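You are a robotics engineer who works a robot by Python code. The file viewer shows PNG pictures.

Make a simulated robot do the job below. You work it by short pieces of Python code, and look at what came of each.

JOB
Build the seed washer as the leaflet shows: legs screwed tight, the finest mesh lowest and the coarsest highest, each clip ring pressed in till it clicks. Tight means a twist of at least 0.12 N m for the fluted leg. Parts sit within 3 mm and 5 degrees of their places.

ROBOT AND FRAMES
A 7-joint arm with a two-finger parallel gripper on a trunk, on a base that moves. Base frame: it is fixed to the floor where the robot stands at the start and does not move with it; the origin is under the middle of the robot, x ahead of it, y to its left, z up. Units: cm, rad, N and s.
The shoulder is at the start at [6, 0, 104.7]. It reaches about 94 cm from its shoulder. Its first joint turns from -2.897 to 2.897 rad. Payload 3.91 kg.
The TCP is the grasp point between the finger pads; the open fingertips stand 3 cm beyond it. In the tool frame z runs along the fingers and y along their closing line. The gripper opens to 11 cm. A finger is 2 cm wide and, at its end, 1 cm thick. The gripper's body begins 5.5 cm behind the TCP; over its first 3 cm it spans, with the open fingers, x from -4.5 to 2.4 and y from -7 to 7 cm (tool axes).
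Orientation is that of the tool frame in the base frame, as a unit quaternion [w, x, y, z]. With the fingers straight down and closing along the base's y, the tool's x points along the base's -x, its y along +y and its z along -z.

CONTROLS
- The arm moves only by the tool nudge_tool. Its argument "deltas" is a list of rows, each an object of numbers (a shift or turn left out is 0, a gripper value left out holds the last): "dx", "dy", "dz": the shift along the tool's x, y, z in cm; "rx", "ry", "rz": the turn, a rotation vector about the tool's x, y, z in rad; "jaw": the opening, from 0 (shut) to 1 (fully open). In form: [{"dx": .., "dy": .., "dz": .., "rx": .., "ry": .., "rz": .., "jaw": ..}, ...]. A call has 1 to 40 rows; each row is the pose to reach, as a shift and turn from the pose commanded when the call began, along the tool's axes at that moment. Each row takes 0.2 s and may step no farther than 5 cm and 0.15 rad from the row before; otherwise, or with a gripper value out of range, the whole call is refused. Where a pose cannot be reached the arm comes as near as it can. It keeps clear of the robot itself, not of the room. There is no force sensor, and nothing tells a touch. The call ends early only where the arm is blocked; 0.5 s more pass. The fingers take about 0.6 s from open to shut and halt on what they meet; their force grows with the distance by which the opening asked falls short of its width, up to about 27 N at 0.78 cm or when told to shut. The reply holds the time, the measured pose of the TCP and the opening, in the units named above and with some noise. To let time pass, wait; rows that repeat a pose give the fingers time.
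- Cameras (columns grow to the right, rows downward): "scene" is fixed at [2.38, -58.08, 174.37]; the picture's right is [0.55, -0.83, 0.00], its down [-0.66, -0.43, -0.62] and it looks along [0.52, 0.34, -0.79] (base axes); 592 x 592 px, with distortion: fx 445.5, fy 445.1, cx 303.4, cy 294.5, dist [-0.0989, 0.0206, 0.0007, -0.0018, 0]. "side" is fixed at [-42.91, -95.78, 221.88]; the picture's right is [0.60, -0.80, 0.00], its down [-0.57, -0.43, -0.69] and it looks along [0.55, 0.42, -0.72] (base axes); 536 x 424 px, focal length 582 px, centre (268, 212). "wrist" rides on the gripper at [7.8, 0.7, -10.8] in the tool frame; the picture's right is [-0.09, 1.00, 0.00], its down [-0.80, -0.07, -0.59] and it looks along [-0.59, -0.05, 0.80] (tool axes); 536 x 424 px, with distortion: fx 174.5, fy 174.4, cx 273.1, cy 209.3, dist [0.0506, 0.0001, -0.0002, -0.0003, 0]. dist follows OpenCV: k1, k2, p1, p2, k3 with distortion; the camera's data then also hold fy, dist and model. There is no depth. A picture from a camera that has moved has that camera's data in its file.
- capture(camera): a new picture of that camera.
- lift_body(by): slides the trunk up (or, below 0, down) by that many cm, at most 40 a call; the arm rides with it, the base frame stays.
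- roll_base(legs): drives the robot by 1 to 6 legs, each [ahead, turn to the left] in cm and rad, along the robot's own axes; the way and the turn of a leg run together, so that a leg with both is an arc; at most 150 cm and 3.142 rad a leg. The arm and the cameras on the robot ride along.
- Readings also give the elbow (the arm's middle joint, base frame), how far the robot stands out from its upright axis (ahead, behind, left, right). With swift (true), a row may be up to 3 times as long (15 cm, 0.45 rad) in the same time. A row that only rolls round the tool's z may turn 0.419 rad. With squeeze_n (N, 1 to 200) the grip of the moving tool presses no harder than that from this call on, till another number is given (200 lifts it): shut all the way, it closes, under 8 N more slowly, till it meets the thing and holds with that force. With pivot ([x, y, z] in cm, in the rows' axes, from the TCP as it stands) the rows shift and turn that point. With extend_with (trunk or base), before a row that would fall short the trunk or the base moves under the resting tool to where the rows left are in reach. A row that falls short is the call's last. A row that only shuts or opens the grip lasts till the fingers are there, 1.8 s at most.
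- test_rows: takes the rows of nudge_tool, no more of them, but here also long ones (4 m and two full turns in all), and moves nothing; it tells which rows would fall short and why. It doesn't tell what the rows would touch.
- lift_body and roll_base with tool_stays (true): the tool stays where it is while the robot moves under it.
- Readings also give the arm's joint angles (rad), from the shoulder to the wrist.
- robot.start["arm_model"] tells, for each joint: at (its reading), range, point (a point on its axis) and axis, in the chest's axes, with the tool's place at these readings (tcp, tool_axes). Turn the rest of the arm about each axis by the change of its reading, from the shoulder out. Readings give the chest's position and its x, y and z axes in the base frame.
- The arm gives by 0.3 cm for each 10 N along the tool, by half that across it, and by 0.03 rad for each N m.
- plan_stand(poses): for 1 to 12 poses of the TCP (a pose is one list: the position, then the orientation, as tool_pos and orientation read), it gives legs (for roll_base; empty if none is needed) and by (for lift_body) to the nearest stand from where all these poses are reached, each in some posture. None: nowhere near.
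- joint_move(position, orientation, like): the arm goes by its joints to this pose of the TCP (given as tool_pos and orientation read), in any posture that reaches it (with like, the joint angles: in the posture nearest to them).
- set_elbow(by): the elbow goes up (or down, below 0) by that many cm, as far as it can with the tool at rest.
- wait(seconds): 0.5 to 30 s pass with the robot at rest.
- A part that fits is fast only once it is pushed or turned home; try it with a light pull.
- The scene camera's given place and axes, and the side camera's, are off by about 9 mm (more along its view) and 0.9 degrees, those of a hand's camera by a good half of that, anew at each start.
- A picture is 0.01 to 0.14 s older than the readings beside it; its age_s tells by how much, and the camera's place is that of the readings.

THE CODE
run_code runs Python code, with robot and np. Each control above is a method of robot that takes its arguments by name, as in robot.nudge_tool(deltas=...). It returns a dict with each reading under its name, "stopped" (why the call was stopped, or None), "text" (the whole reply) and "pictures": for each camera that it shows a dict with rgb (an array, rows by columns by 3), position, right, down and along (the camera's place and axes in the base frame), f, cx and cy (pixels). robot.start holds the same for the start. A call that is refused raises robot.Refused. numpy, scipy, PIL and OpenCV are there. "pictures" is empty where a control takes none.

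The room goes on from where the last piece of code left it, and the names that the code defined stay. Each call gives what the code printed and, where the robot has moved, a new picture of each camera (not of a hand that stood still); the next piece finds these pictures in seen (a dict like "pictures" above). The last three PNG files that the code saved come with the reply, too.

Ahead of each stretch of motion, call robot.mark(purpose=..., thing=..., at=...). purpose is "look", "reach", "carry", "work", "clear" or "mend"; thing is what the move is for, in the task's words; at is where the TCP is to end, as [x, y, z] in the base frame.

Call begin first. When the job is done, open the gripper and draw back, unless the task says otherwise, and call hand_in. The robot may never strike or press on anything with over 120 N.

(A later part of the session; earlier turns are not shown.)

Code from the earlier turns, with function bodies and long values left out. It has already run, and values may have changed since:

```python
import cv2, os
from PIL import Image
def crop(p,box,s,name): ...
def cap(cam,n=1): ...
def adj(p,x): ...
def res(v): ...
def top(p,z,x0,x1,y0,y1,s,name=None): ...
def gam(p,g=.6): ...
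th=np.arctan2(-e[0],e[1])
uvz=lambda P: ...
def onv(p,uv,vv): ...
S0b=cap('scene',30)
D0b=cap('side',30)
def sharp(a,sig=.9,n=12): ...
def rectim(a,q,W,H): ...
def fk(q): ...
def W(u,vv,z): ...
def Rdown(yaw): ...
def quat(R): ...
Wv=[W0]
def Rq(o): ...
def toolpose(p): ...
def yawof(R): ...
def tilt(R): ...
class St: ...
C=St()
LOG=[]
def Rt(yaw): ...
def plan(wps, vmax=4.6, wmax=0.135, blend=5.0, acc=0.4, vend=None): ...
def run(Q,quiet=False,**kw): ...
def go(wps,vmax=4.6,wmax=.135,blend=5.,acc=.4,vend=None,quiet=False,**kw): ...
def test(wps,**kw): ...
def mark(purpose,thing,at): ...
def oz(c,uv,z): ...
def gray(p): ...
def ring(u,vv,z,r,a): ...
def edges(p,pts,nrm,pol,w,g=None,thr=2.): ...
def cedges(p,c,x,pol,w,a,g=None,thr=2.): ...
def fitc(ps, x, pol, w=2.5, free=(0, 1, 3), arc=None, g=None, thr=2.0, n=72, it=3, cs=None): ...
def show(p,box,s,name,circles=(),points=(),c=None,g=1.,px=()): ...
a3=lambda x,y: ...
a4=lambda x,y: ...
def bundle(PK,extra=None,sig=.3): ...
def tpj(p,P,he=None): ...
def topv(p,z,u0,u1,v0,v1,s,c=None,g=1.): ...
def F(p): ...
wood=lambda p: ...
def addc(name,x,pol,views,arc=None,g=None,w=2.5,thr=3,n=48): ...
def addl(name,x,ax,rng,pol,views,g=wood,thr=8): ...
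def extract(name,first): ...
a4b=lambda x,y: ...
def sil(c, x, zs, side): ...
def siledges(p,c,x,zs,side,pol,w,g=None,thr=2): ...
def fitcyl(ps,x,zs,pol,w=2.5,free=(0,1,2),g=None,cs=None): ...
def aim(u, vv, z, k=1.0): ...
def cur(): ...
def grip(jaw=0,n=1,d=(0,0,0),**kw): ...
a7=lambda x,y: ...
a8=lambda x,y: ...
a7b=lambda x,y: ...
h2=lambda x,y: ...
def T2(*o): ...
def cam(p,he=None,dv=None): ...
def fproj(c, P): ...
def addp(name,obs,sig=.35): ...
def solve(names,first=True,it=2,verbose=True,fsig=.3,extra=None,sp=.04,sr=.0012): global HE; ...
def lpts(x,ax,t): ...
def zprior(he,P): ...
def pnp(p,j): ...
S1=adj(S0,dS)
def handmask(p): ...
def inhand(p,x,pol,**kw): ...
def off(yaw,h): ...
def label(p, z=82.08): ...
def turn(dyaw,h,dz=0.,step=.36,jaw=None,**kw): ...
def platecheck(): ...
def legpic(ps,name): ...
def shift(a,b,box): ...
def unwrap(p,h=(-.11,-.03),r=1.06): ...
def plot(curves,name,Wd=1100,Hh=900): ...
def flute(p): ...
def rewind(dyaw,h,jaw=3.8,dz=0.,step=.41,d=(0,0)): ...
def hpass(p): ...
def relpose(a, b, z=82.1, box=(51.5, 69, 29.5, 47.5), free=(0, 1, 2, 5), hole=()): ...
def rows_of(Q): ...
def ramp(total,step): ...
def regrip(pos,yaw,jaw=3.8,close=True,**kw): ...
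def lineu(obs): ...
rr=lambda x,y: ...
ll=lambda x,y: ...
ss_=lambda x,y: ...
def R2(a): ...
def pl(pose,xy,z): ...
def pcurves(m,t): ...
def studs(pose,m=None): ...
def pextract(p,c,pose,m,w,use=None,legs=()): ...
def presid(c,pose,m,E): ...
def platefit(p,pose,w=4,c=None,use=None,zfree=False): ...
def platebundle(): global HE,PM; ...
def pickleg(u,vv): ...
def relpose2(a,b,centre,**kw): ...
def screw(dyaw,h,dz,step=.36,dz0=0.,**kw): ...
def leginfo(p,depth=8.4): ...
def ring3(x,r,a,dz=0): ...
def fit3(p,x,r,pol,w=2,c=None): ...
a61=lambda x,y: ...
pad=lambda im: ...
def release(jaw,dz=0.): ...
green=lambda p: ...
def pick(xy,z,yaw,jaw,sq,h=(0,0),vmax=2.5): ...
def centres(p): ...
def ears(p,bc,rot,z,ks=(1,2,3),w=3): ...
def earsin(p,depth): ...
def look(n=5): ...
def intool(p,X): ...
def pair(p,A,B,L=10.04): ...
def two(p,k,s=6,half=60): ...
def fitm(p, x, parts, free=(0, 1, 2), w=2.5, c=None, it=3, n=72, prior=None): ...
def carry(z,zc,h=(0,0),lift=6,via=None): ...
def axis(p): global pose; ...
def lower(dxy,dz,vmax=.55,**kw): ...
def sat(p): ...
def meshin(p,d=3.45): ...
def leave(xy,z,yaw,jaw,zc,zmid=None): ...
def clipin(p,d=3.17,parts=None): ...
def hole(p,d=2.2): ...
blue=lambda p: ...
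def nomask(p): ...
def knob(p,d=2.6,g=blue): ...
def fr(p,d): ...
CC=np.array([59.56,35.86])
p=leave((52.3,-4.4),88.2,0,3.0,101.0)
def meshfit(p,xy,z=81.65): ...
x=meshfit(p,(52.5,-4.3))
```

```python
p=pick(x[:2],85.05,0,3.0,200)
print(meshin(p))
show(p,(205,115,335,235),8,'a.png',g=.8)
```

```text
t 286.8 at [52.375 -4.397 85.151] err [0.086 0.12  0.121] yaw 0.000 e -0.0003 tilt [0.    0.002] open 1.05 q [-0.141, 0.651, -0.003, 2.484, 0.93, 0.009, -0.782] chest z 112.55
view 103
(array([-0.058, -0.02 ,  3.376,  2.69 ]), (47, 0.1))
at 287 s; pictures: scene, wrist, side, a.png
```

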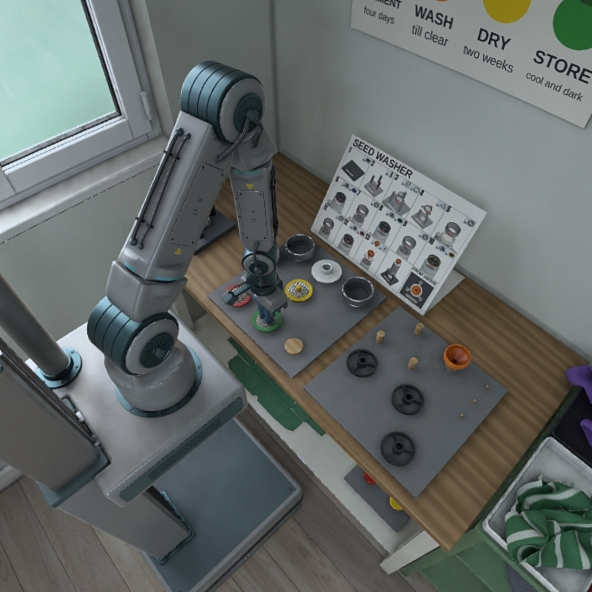

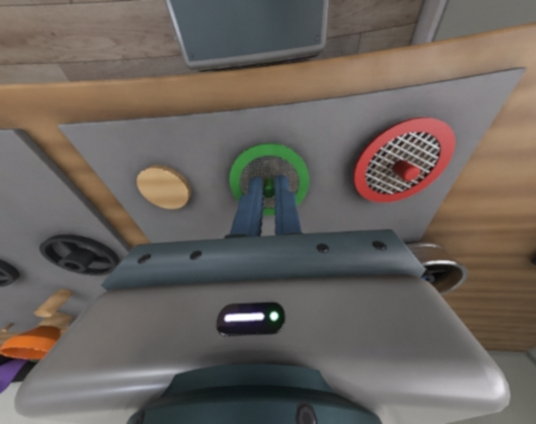

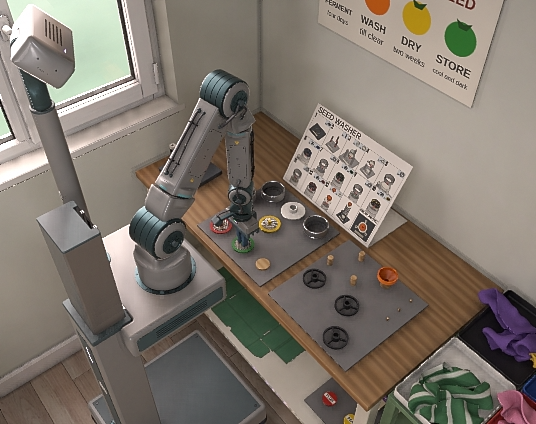

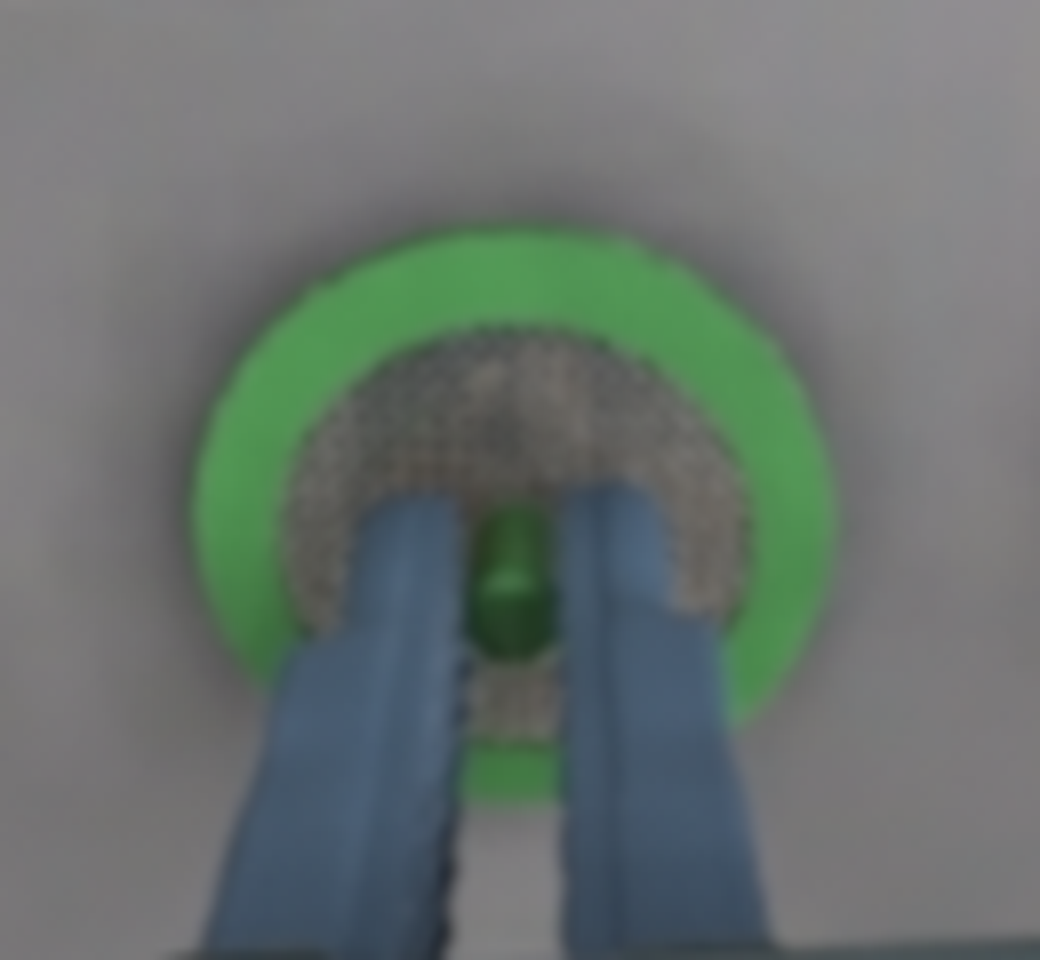

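```python
mark('carry','green mesh',(CC[0],CC[1],98.8))
p=carry(101.75,104.2,h=(-0.06,0),lift=8)
print(axis(p)); print(meshin(p))
show(p,(190,90,350,250),6,'a.png',g=.8)
```

```text
t 290.0 at [ 59.572  35.9   101.721] err [ 0.072  0.044 -0.029] yaw 0.064 e 0.0009 tilt [-0.002  0.002] open 1.05 q [-1.271, 0.789, -0.63, 1.484, 0.511, 1.037, 0.463] chest z 112.74
view 104
{'model': array([-0.175, -0.101, 20.013]), 'feet': array([-0.153, -0.098, 20.305]), 'ears': array([-0.153, -0.071, 10.587])}
(array([-0.035, -0.014,  3.357,  2.69 ]), (47, 0.08))
at 290 s; pictures: scene, wrist, side, a.png
```

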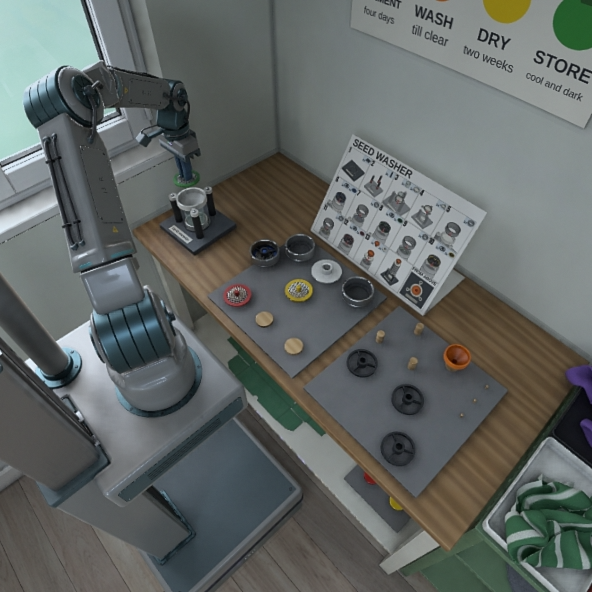

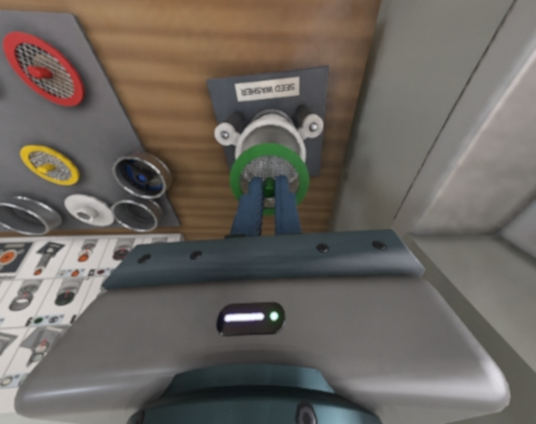

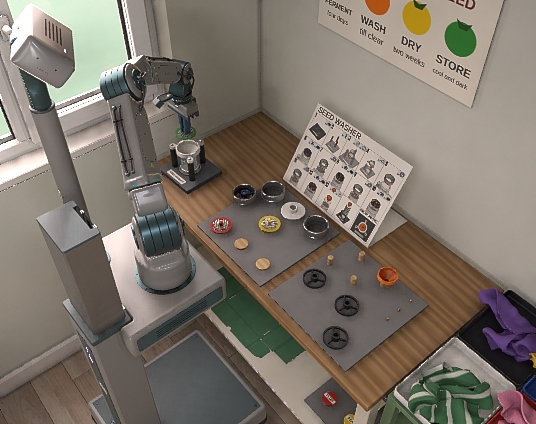

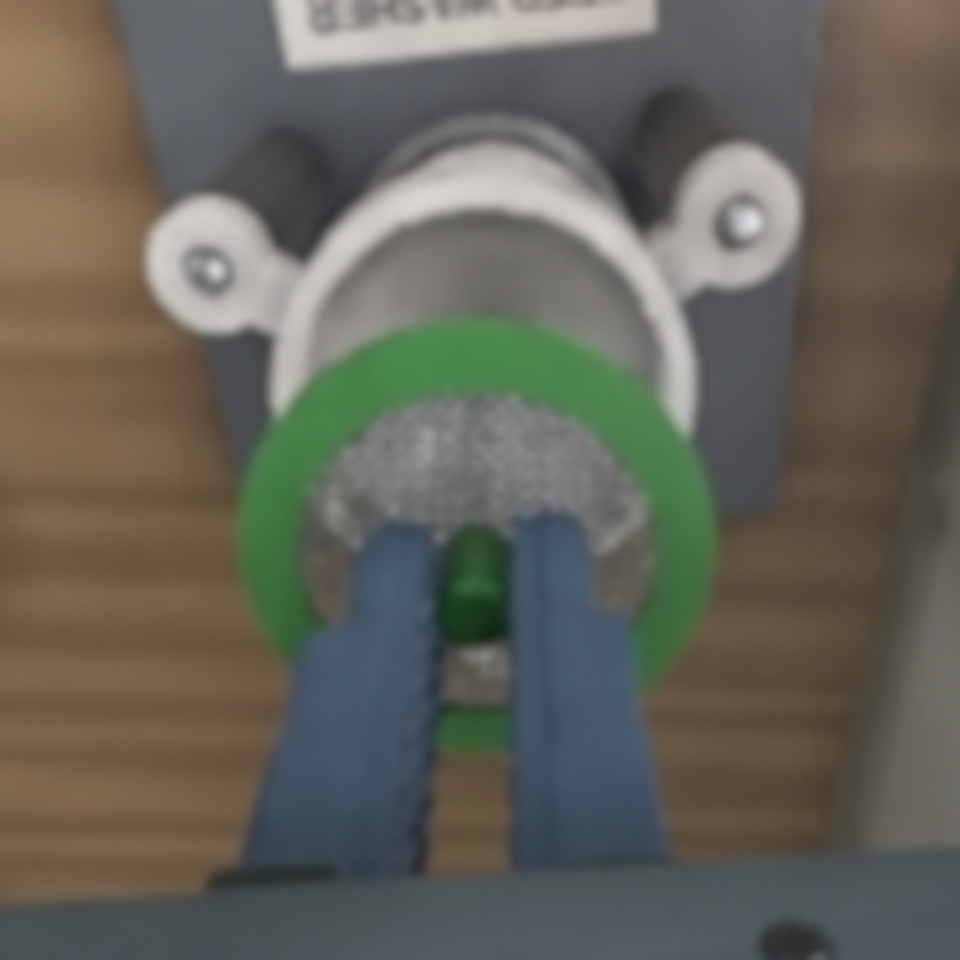

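```python
p=Wv[104]; show(p,(80,130,200,250),8,'a.png',g=.7)
s=cap('scene',12); d=cap('side',12)
crop(gam(s,.7),(120,160,340,330),5,'b.png'); crop(gam(d,.7),(150,110,320,260),6,'c.png')
```

```text
at 290 s; pictures: a.png, b.png, c.png
```

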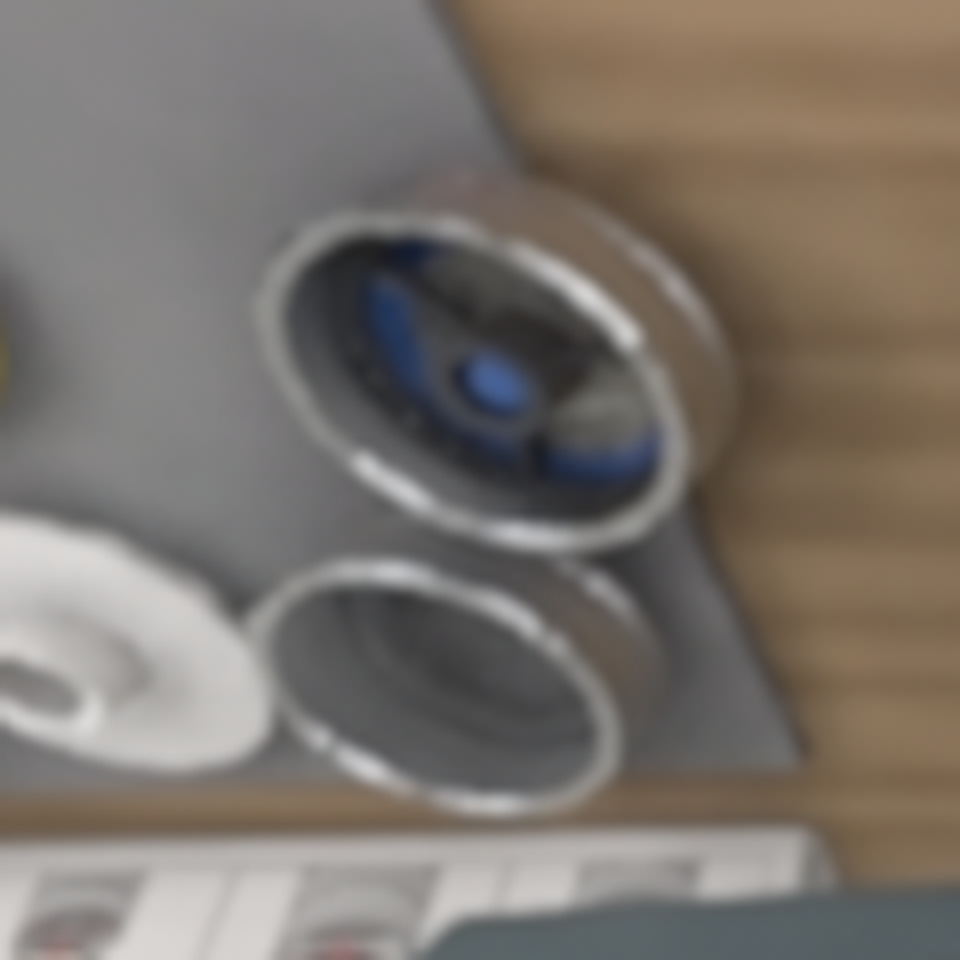

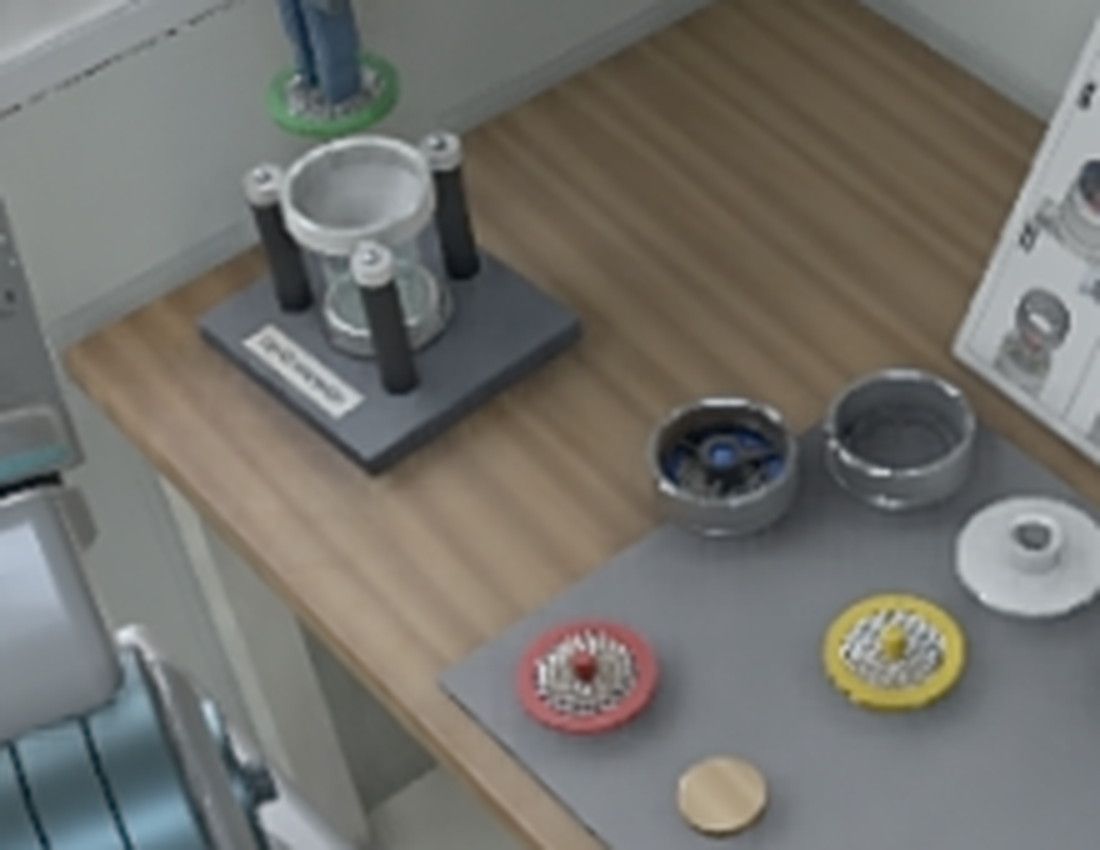

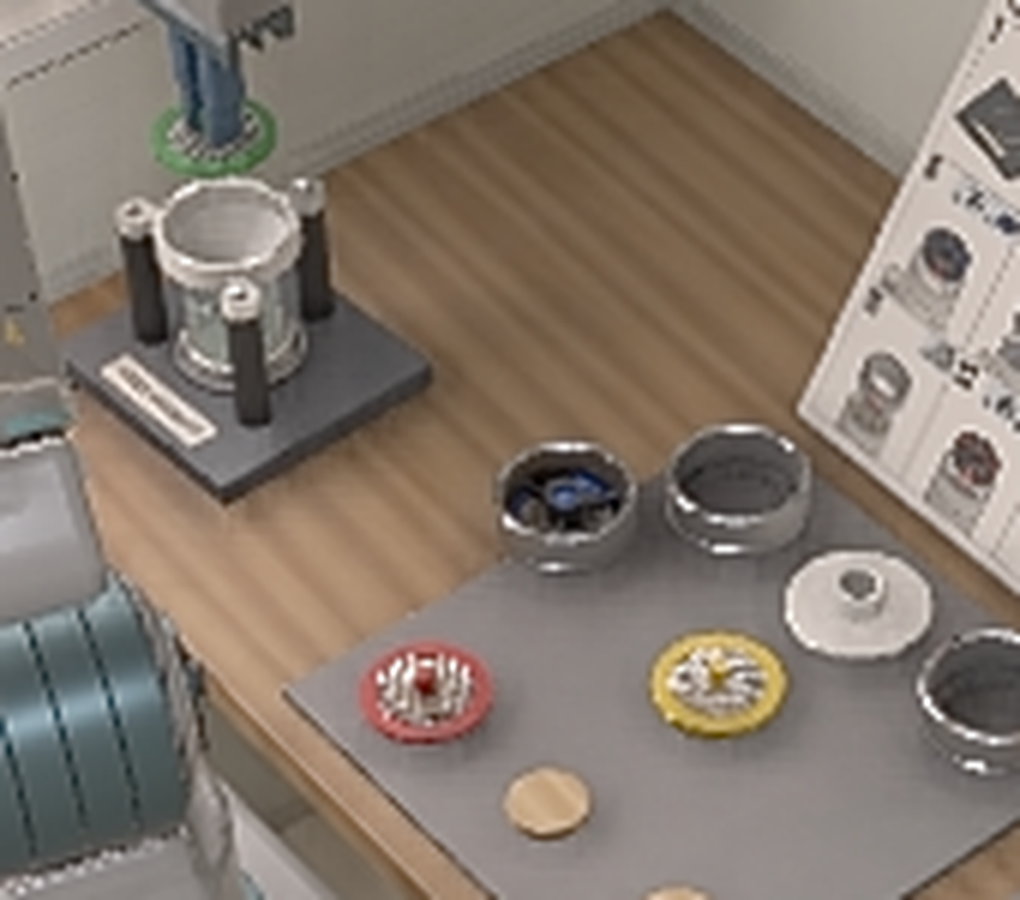

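```python
Image.fromarray(gam(s,.6)).resize((1184,1184),Image.LANCZOS).save('a.png')
Image.fromarray(gam(d,.6)).resize((1340,1060),Image.LANCZOS).save('b.png')
Image.fromarray(np.vstack([gam(Wv[102],.6),gam(Wv[103],.6)])).resize((1072,1696),Image.LANCZOS).save('c.png')
```

```text
at 290 s; pictures: a.png, b.png, c.png
```

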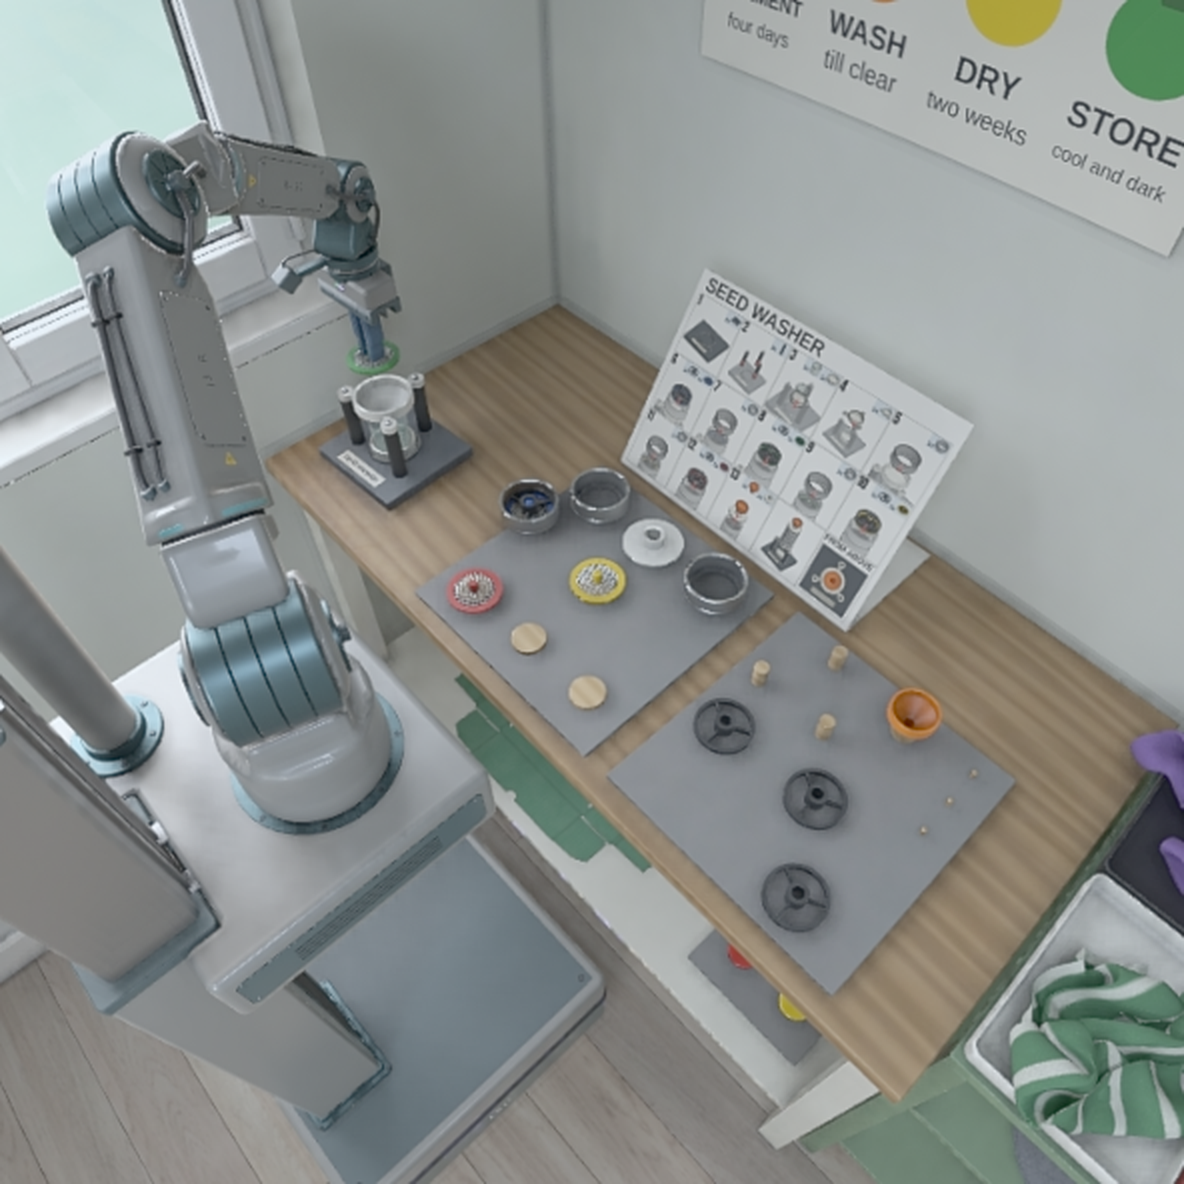

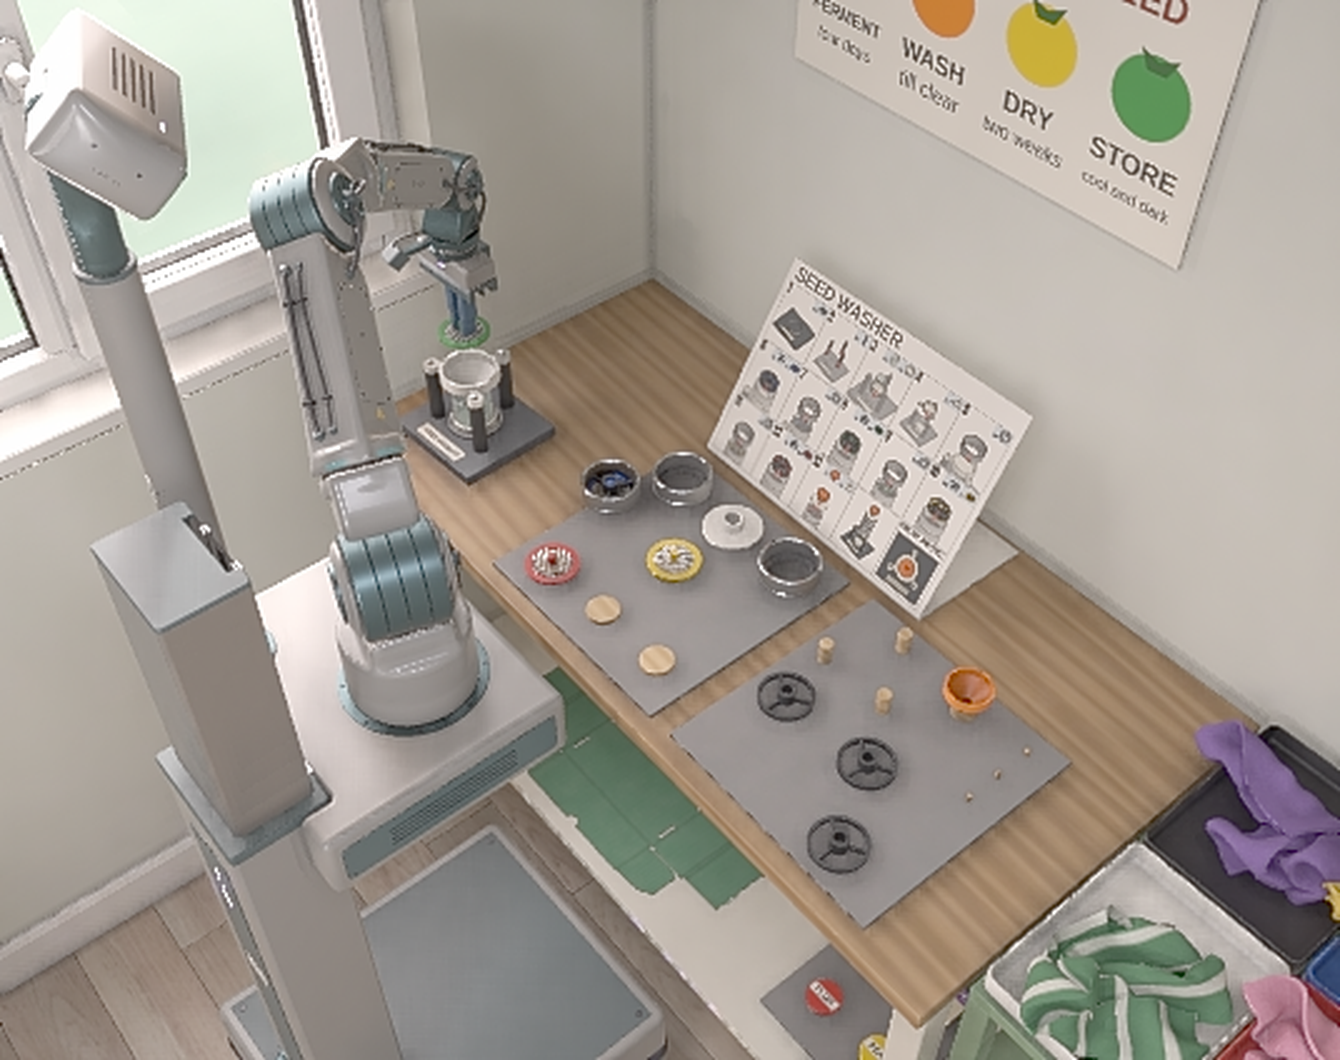

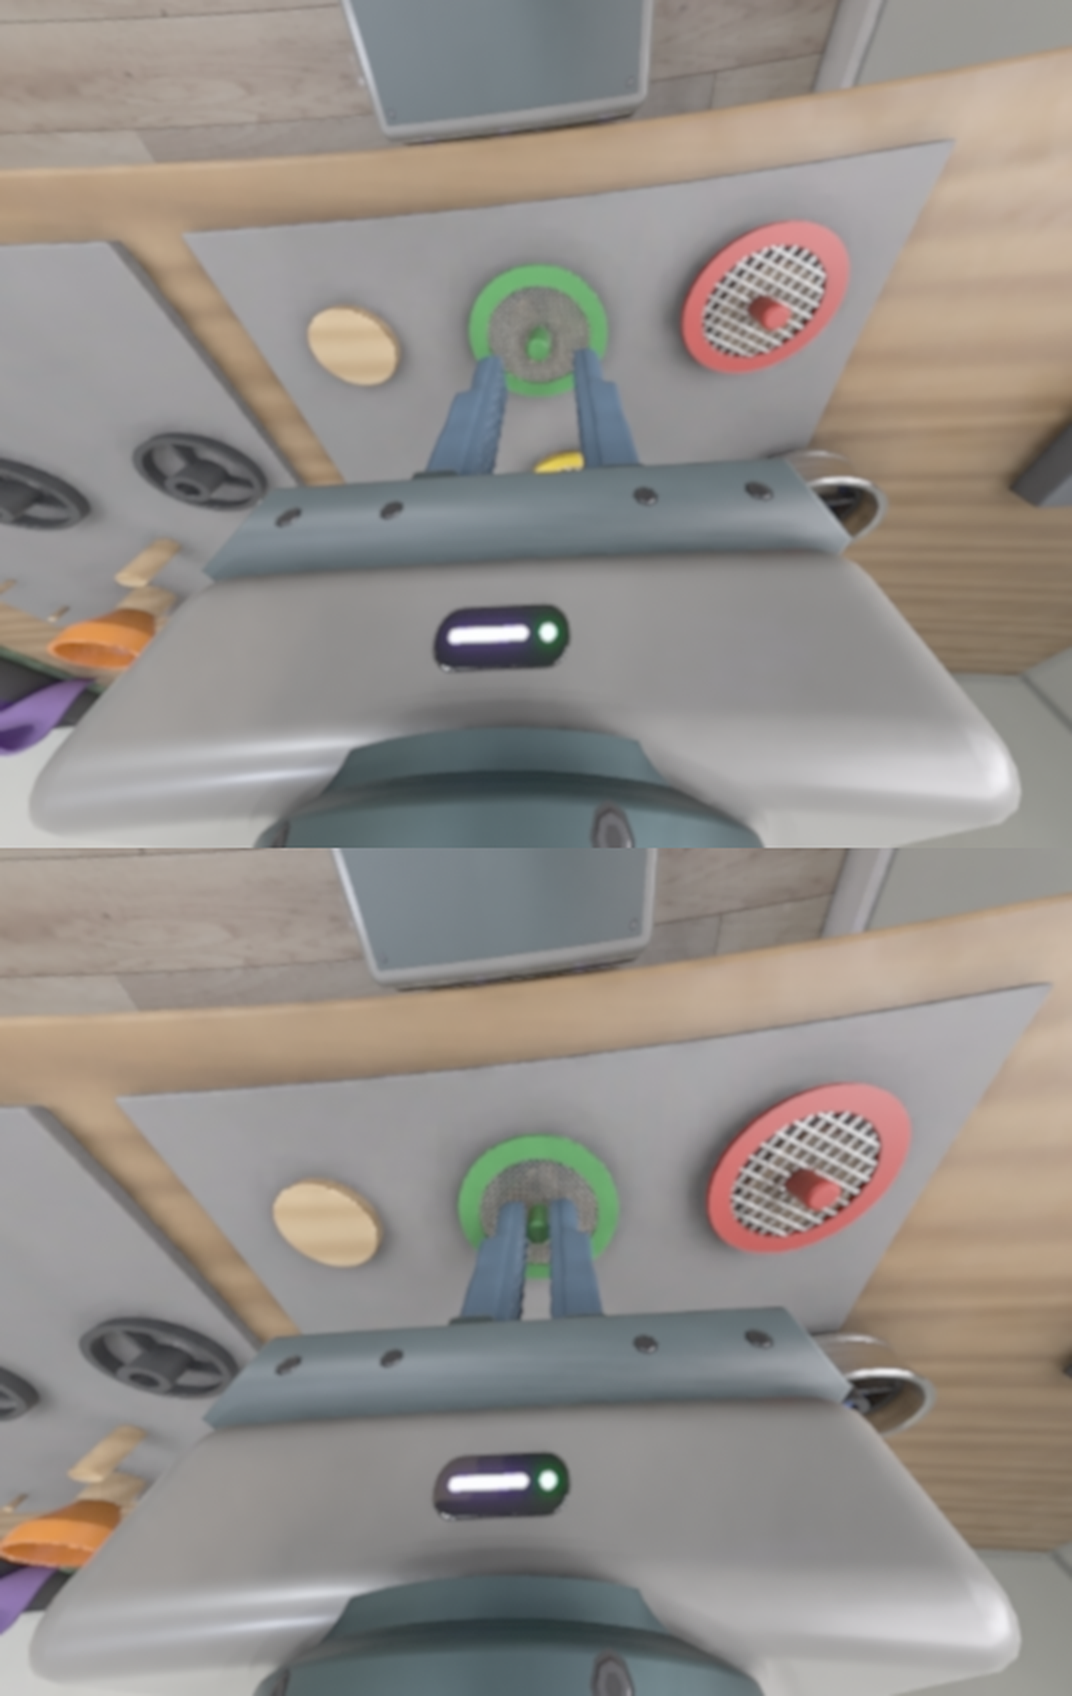

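```python
for k in range(-9,0):
    r=LOG[k][0]; print(k,r['t'],list(r['pictures'].keys()),uvz(LOG[k][1]).round(2))
print(type(S0b),type(D0b))
def dif(a,b,gain=5):
    a=F(a) if isinstance(a,dict) else a.astype(float); b=F(b) if isinstance(b,dict) else b.astype(float)
    k=np.median(a.reshape(-1,3)/(b.reshape(-1,3)+1),0)
    return np.clip(abs(cv2.GaussianBlur(a-b*k,(0,0),.8))*gain,0,255).astype(np.uint8)
Image.fromarray(dif(s,S0b)).resize((1184,1184)).save('a.png'); Image.fromarray(dif(d,D0b)).resize((1340,1060)).save('b.png')
```

```text
-9 274.7 [] [ 63.68 -14.35  84.86]
-8 275.7 [] [ 63.7  -14.35  84.84]
-7 279.3 [] [60.02 35.96 99.64]
-6 280.3 [] [59.98 35.83 98.47]
-5 281.1 [] [60.07 35.68 98.19]
-4 284.2 [] [52.54 -4.25 88.22]
-3 286.3 [] [52.19 -4.51 85.01]
-2 286.8 [] [52.38 -4.4  85.15]
-1 290.0 [] [ 59.57  35.9  101.72]
<class 'dict'> <class 'dict'>
at 290 s; pictures: a.png, b.png
```

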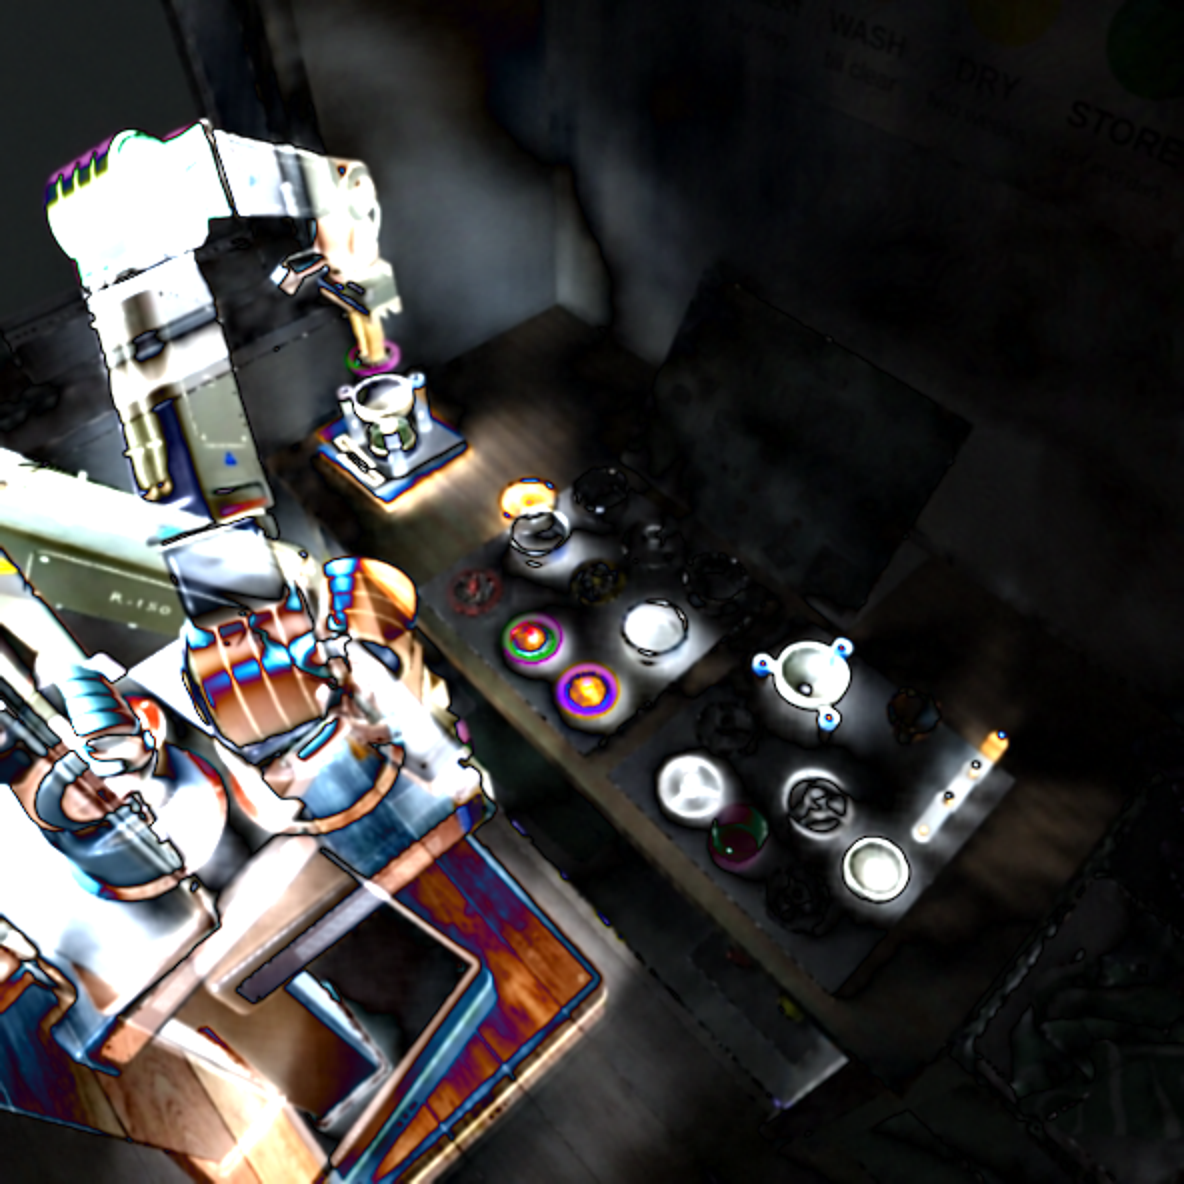

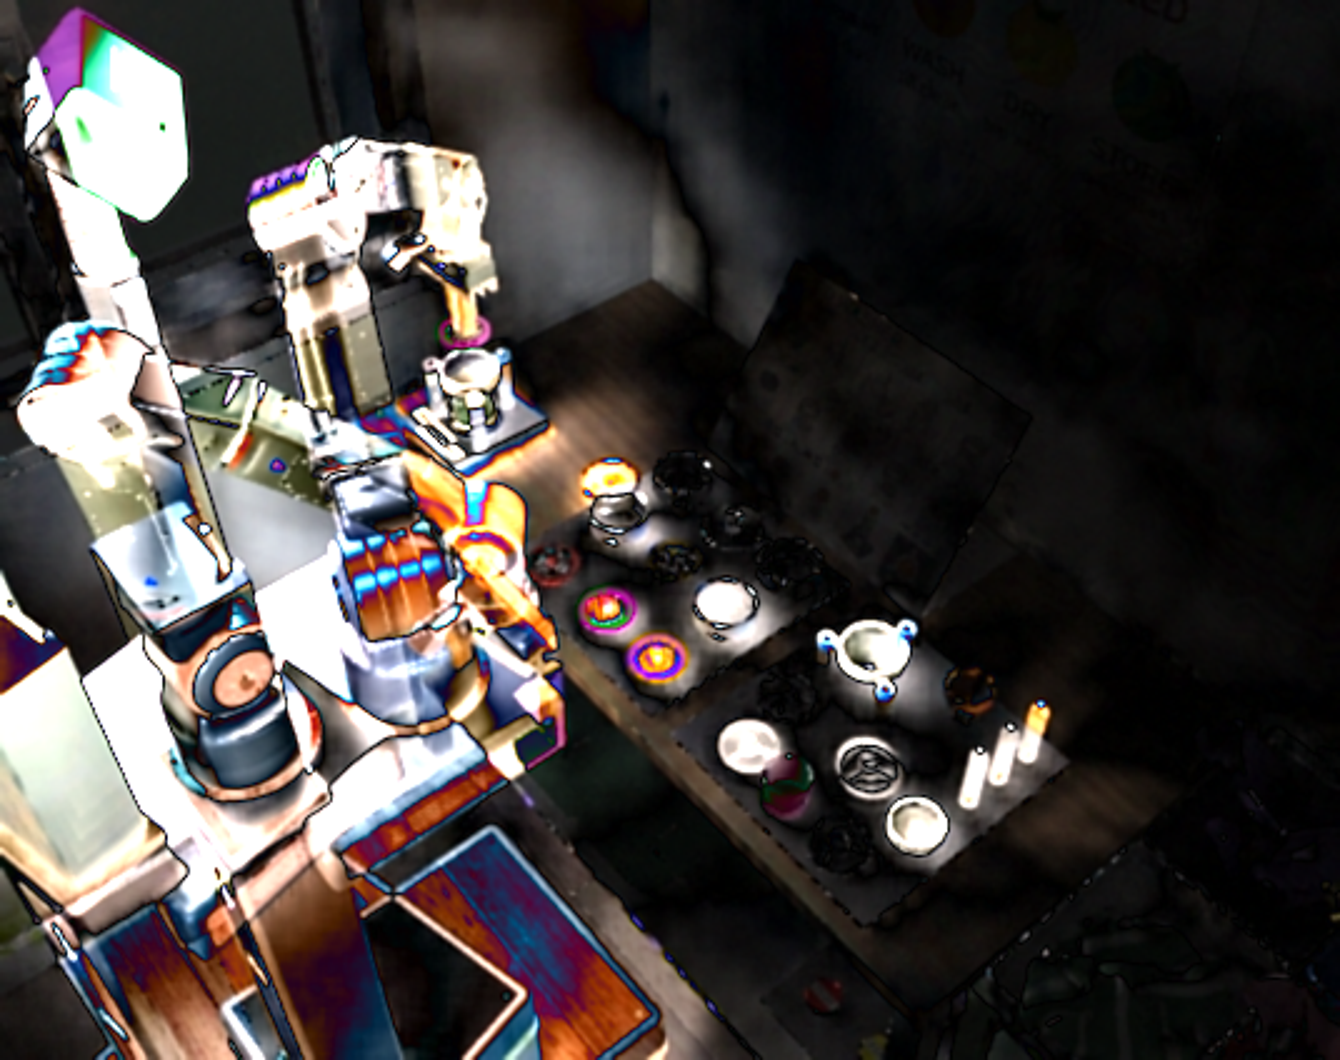

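```python
for i,q in enumerate(Wv):
    if 'tp' in q and i%1==0: 
        u=uvz(q['tp']); 
        if i<45 or i>99: print(i,u.round(0),round(float((yawof(q['tR'])-th+np.pi)%(2*np.pi)-np.pi),2),end=' | ')
crop(gam(s,.55),(280,110,520,340),4.5,'a.png'); crop(gam(d,.55),(250,90,450,270),5.5,'b.png')
Image.fromarray(gam(Wv[104],.6)).resize((1340,1060),Image.LANCZOS).save('c.png')
for nm,px in (('leaf BL',(311,229)),('leaf BR',(424,314)),('stand back R',(464,277)),('table far L',(279,153)),('table near L',(134,230)),('table near R',(453,549)),('table far R',(588,362))):
    print(nm,oz(S1,np.array(px,float),80.6).round(1))
```

```text
2 [ 38. -36. 114.] 0.01 | 3 [ 57. -47. 104.] 0.0 | 4 [ 67. -53.  96.] 0.0 | 5 [ 67. -53.  89.] 0.0 | 6 [ 67. -53.  89.] 0.0 | 7 [56. 23. 99.] 2.6 | 8 [56. 33. 94.] -2.48 | 9 [58. 34. 92.] -2.49 | 10 [58. 34. 92.] -2.49 | 11 [57. 34. 91.] 1.1 | 12 [57. 34. 91.] -0.4 | 13 [57. 34. 91.] -1.41 | 14 [57. 34. 91.] -2.15 | 15 [58. 34. 91.] -2.54 | 16 [57. 34. 91.] -2.53 | 17 [57. 34. 91.] 1.39 | 18 [57. 34. 91.] -2.53 | 19 [57. 34. 91.] -2.53 | 20 [57. 34. 91.] -2.53 | 21 [57. 34. 91.] -2.76 | 22 [57. 34. 91.] -2.76 | 23 [57. 34. 91.] -2.34 | 24 [57. 34. 91.] -2.56 | 25 [57. 34. 91.] -2.34 | 26 [57. 34. 90.] -2.54 | 27 [57. 33. 91.] -2.54 | 28 [57. 31. 90.] -2.56 | 29 [ 72. -53.  95.] -0.0 | 30 [ 72. -53.  89.] -0.0 | 31 [64. 36. 94.] -2.39 | 32 [65. 36. 92.] -2.38 | 33 [65. 36. 91.] -2.38 | 34 [65. 36. 91.] -2.6 | 35 [65. 36. 91.] -2.39 | 36 [65. 36. 91.] -2.61 | 37 [65. 37. 91.] -2.38 | 38 [65. 37. 90.] -2.6 | 39 [65. 36. 91.] -2.38 | 40 [65. 37. 90.] -2.6 | 41 [ 77. -53.  95.] -0.0 | 42 [ 77. -53.  89.] -0.0 | 43 [55. 40. 94.] -2.48 | 44 [56. 41. 92.] -2.48 | 100 [60. 36. 98.] 0.06 | 101 [60. 36. 98.] 0.06 | 102 [53. -4. 88.] 0.0 | 103 [52. -4. 85.]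 -0.0 | 104 [ 60.  36. 102.] 0.06 | leaf BL [[83.3 12.2 80.6]]
leaf BR [[ 83.4 -30.   80.6]]
stand back R [[101.8 -29.9  80.6]]
table far L [[101.6  47.9  80.6]]
table near L [[44.1 48.  80.6]]
table near R [[ 44.4 -67.9  80.6]]
table far R [[102.4 -67.3  80.6]]
at 290 s; pictures: a.png, b.png, c.png
```

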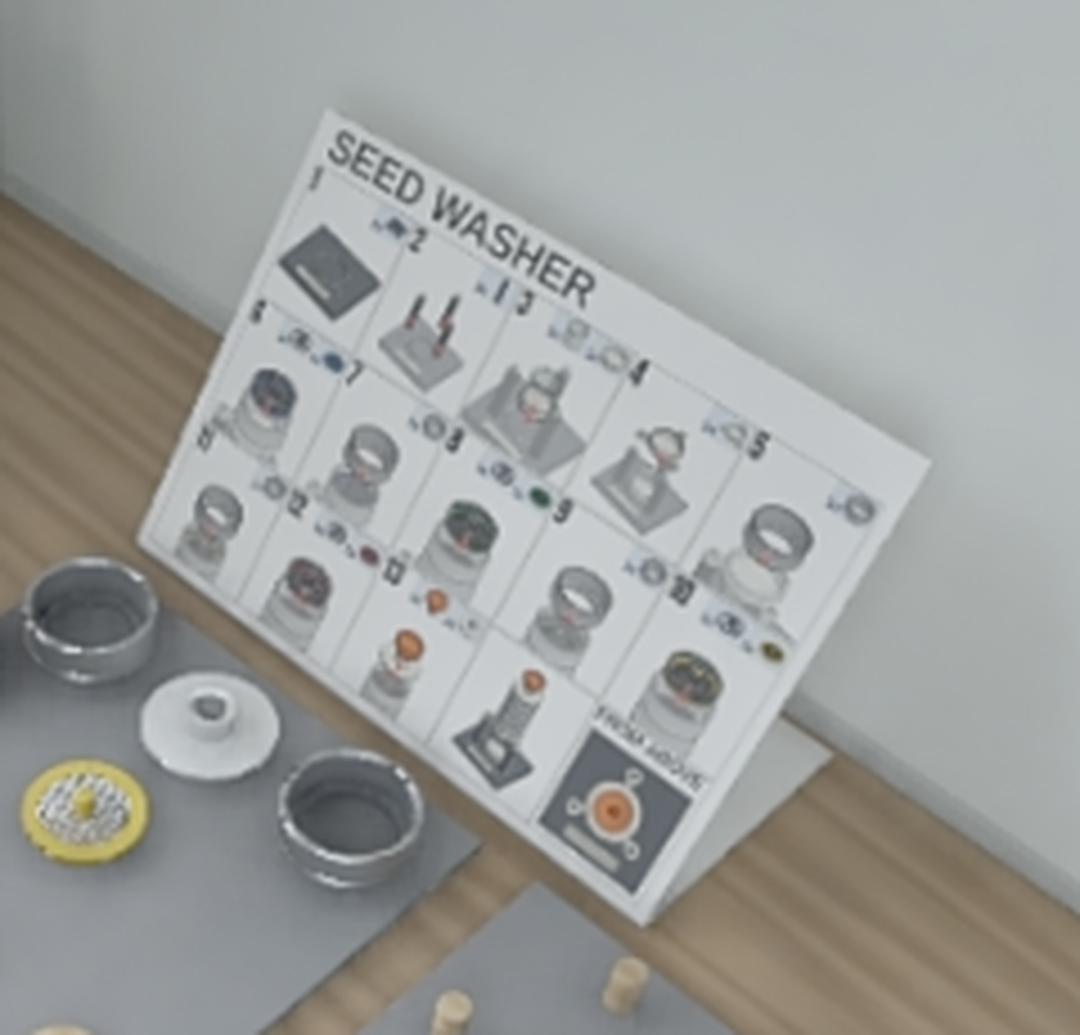

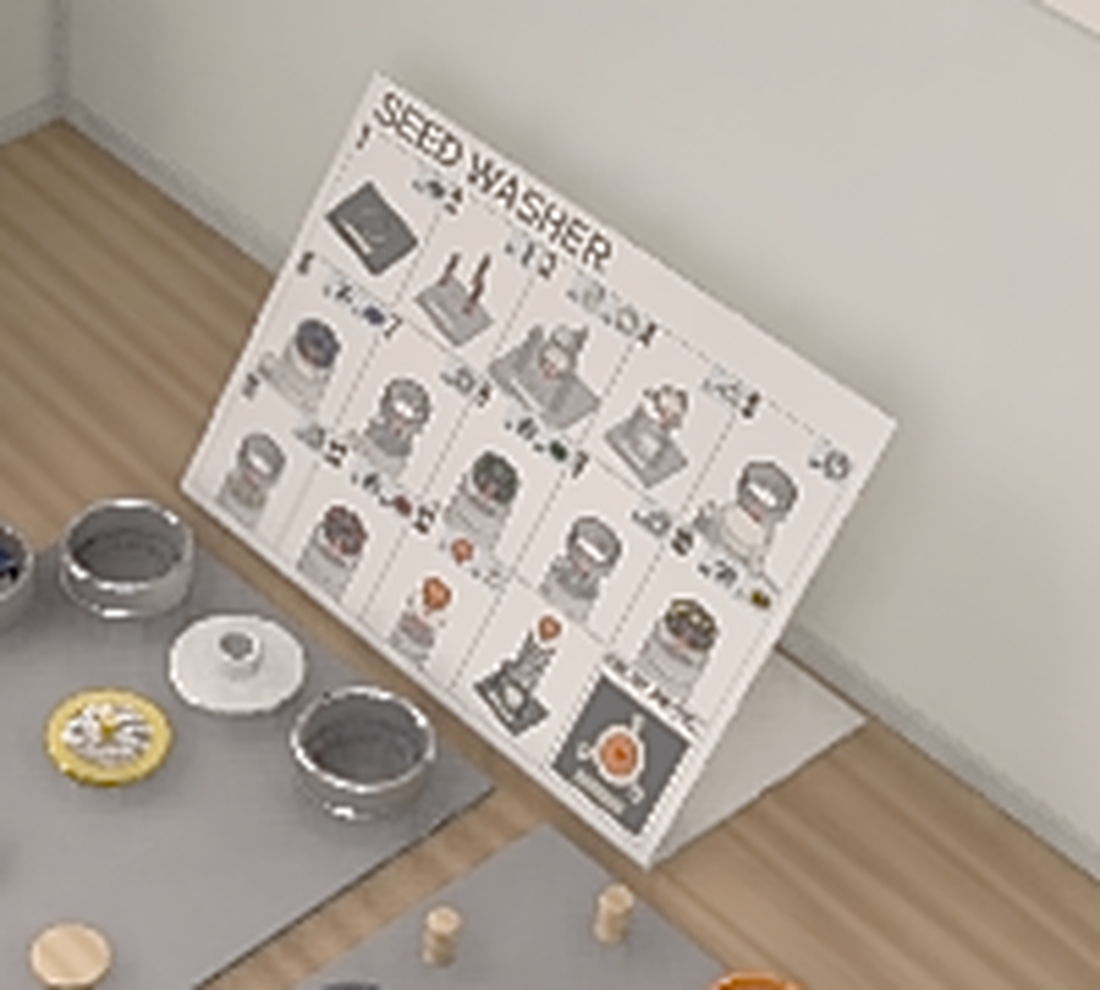

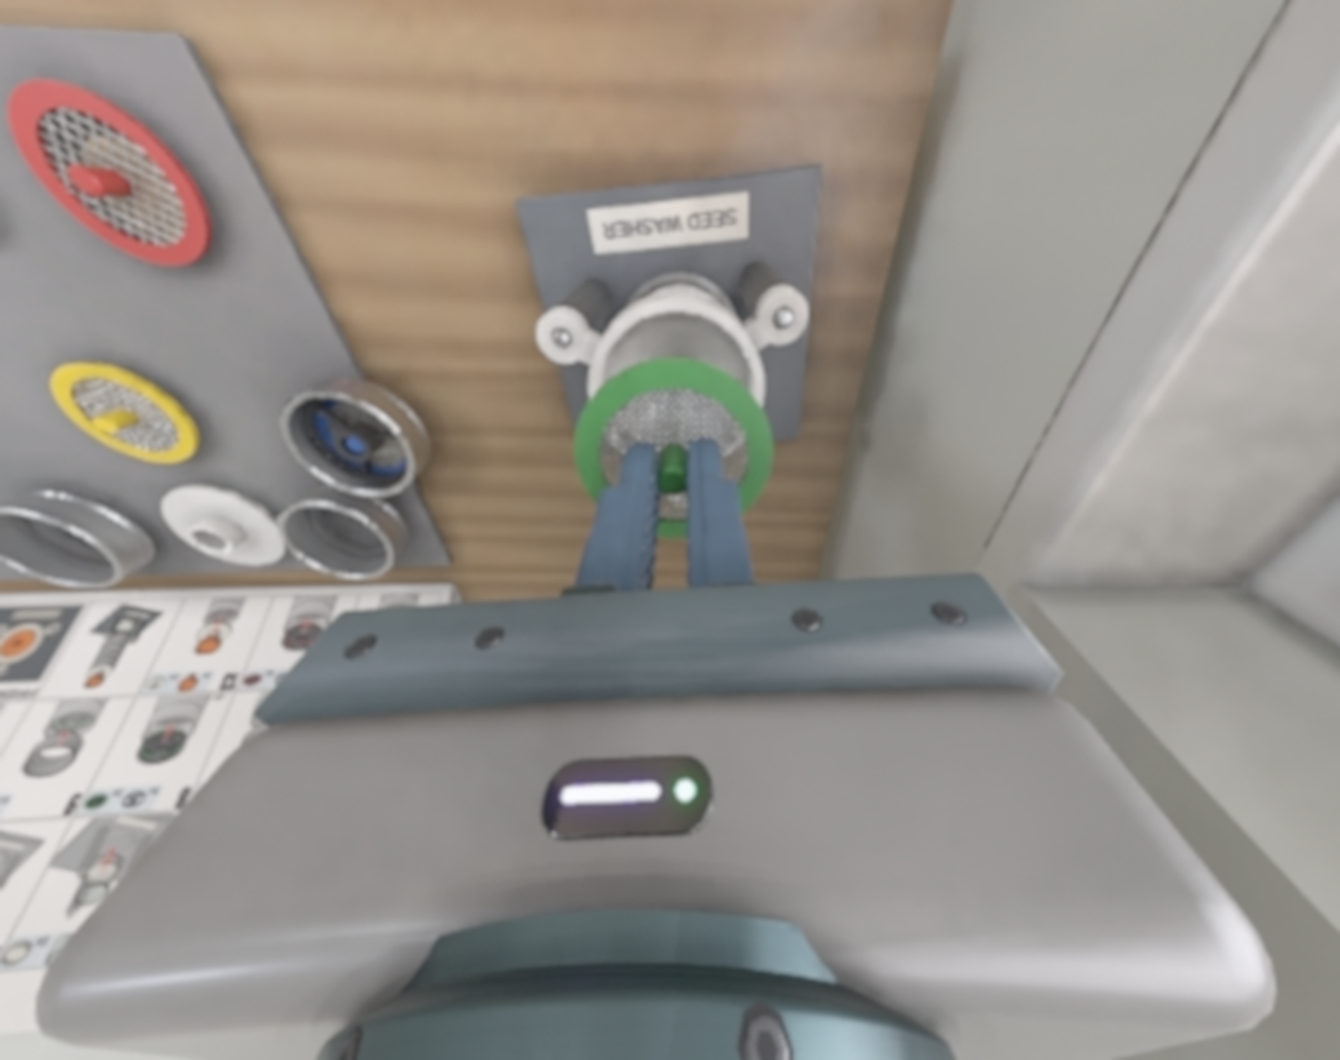

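```python
print(C.r['text'])
wps=[(58,33,104.5),(42,25,105,0.06)]
print(test(wps))
mark('mend','fallen frame',(42,25,105))
go(wps,blend=4); p=look(12)
Image.fromarray(gam(p,.6)).resize((1340,1060),Image.LANCZOS).save('a.png')
```

```text
t: 290.0
tool_pos: [66.26, 21.25, 101.75]
orientation: [0.0, 0.085, 0.996, 0.003]
opening: 1.05
joint angles: [-1.271, 0.789, -0.63, 1.484, 0.511, 1.037, 0.463]
elbow: [36.3, 10.18, 137.53]
joints allow a turn about the tool's z of: [2.793, -4.538]
trunk travel left (down, up): [-57.2, 3.8]
robot x, y, heading: [14.46, -12.7, -0.228]
stands out: [49.1, 25.3, 50.3, 25.8]
chest position: [14.04, -12.49, 112.74]
chest axes: [[0.9747, -0.2236, 0.0], [0.2236, 0.9747, -0.0002], [0.0001, 0.0002, 1.0]]
7 every row is in reach
None
t 291.8 at [ 42.173  25.035 105.039] err [0.173 0.035 0.039] yaw 0.060 e 0.0029 tilt [-0.001  0.001] open 1.05 q [-1.698, 0.316, -0.759, 2.154, 0.314, 0.778, 0.682] chest z 112.69
view 105
at 292 s; pictures: scene, wrist, side, a.png
```

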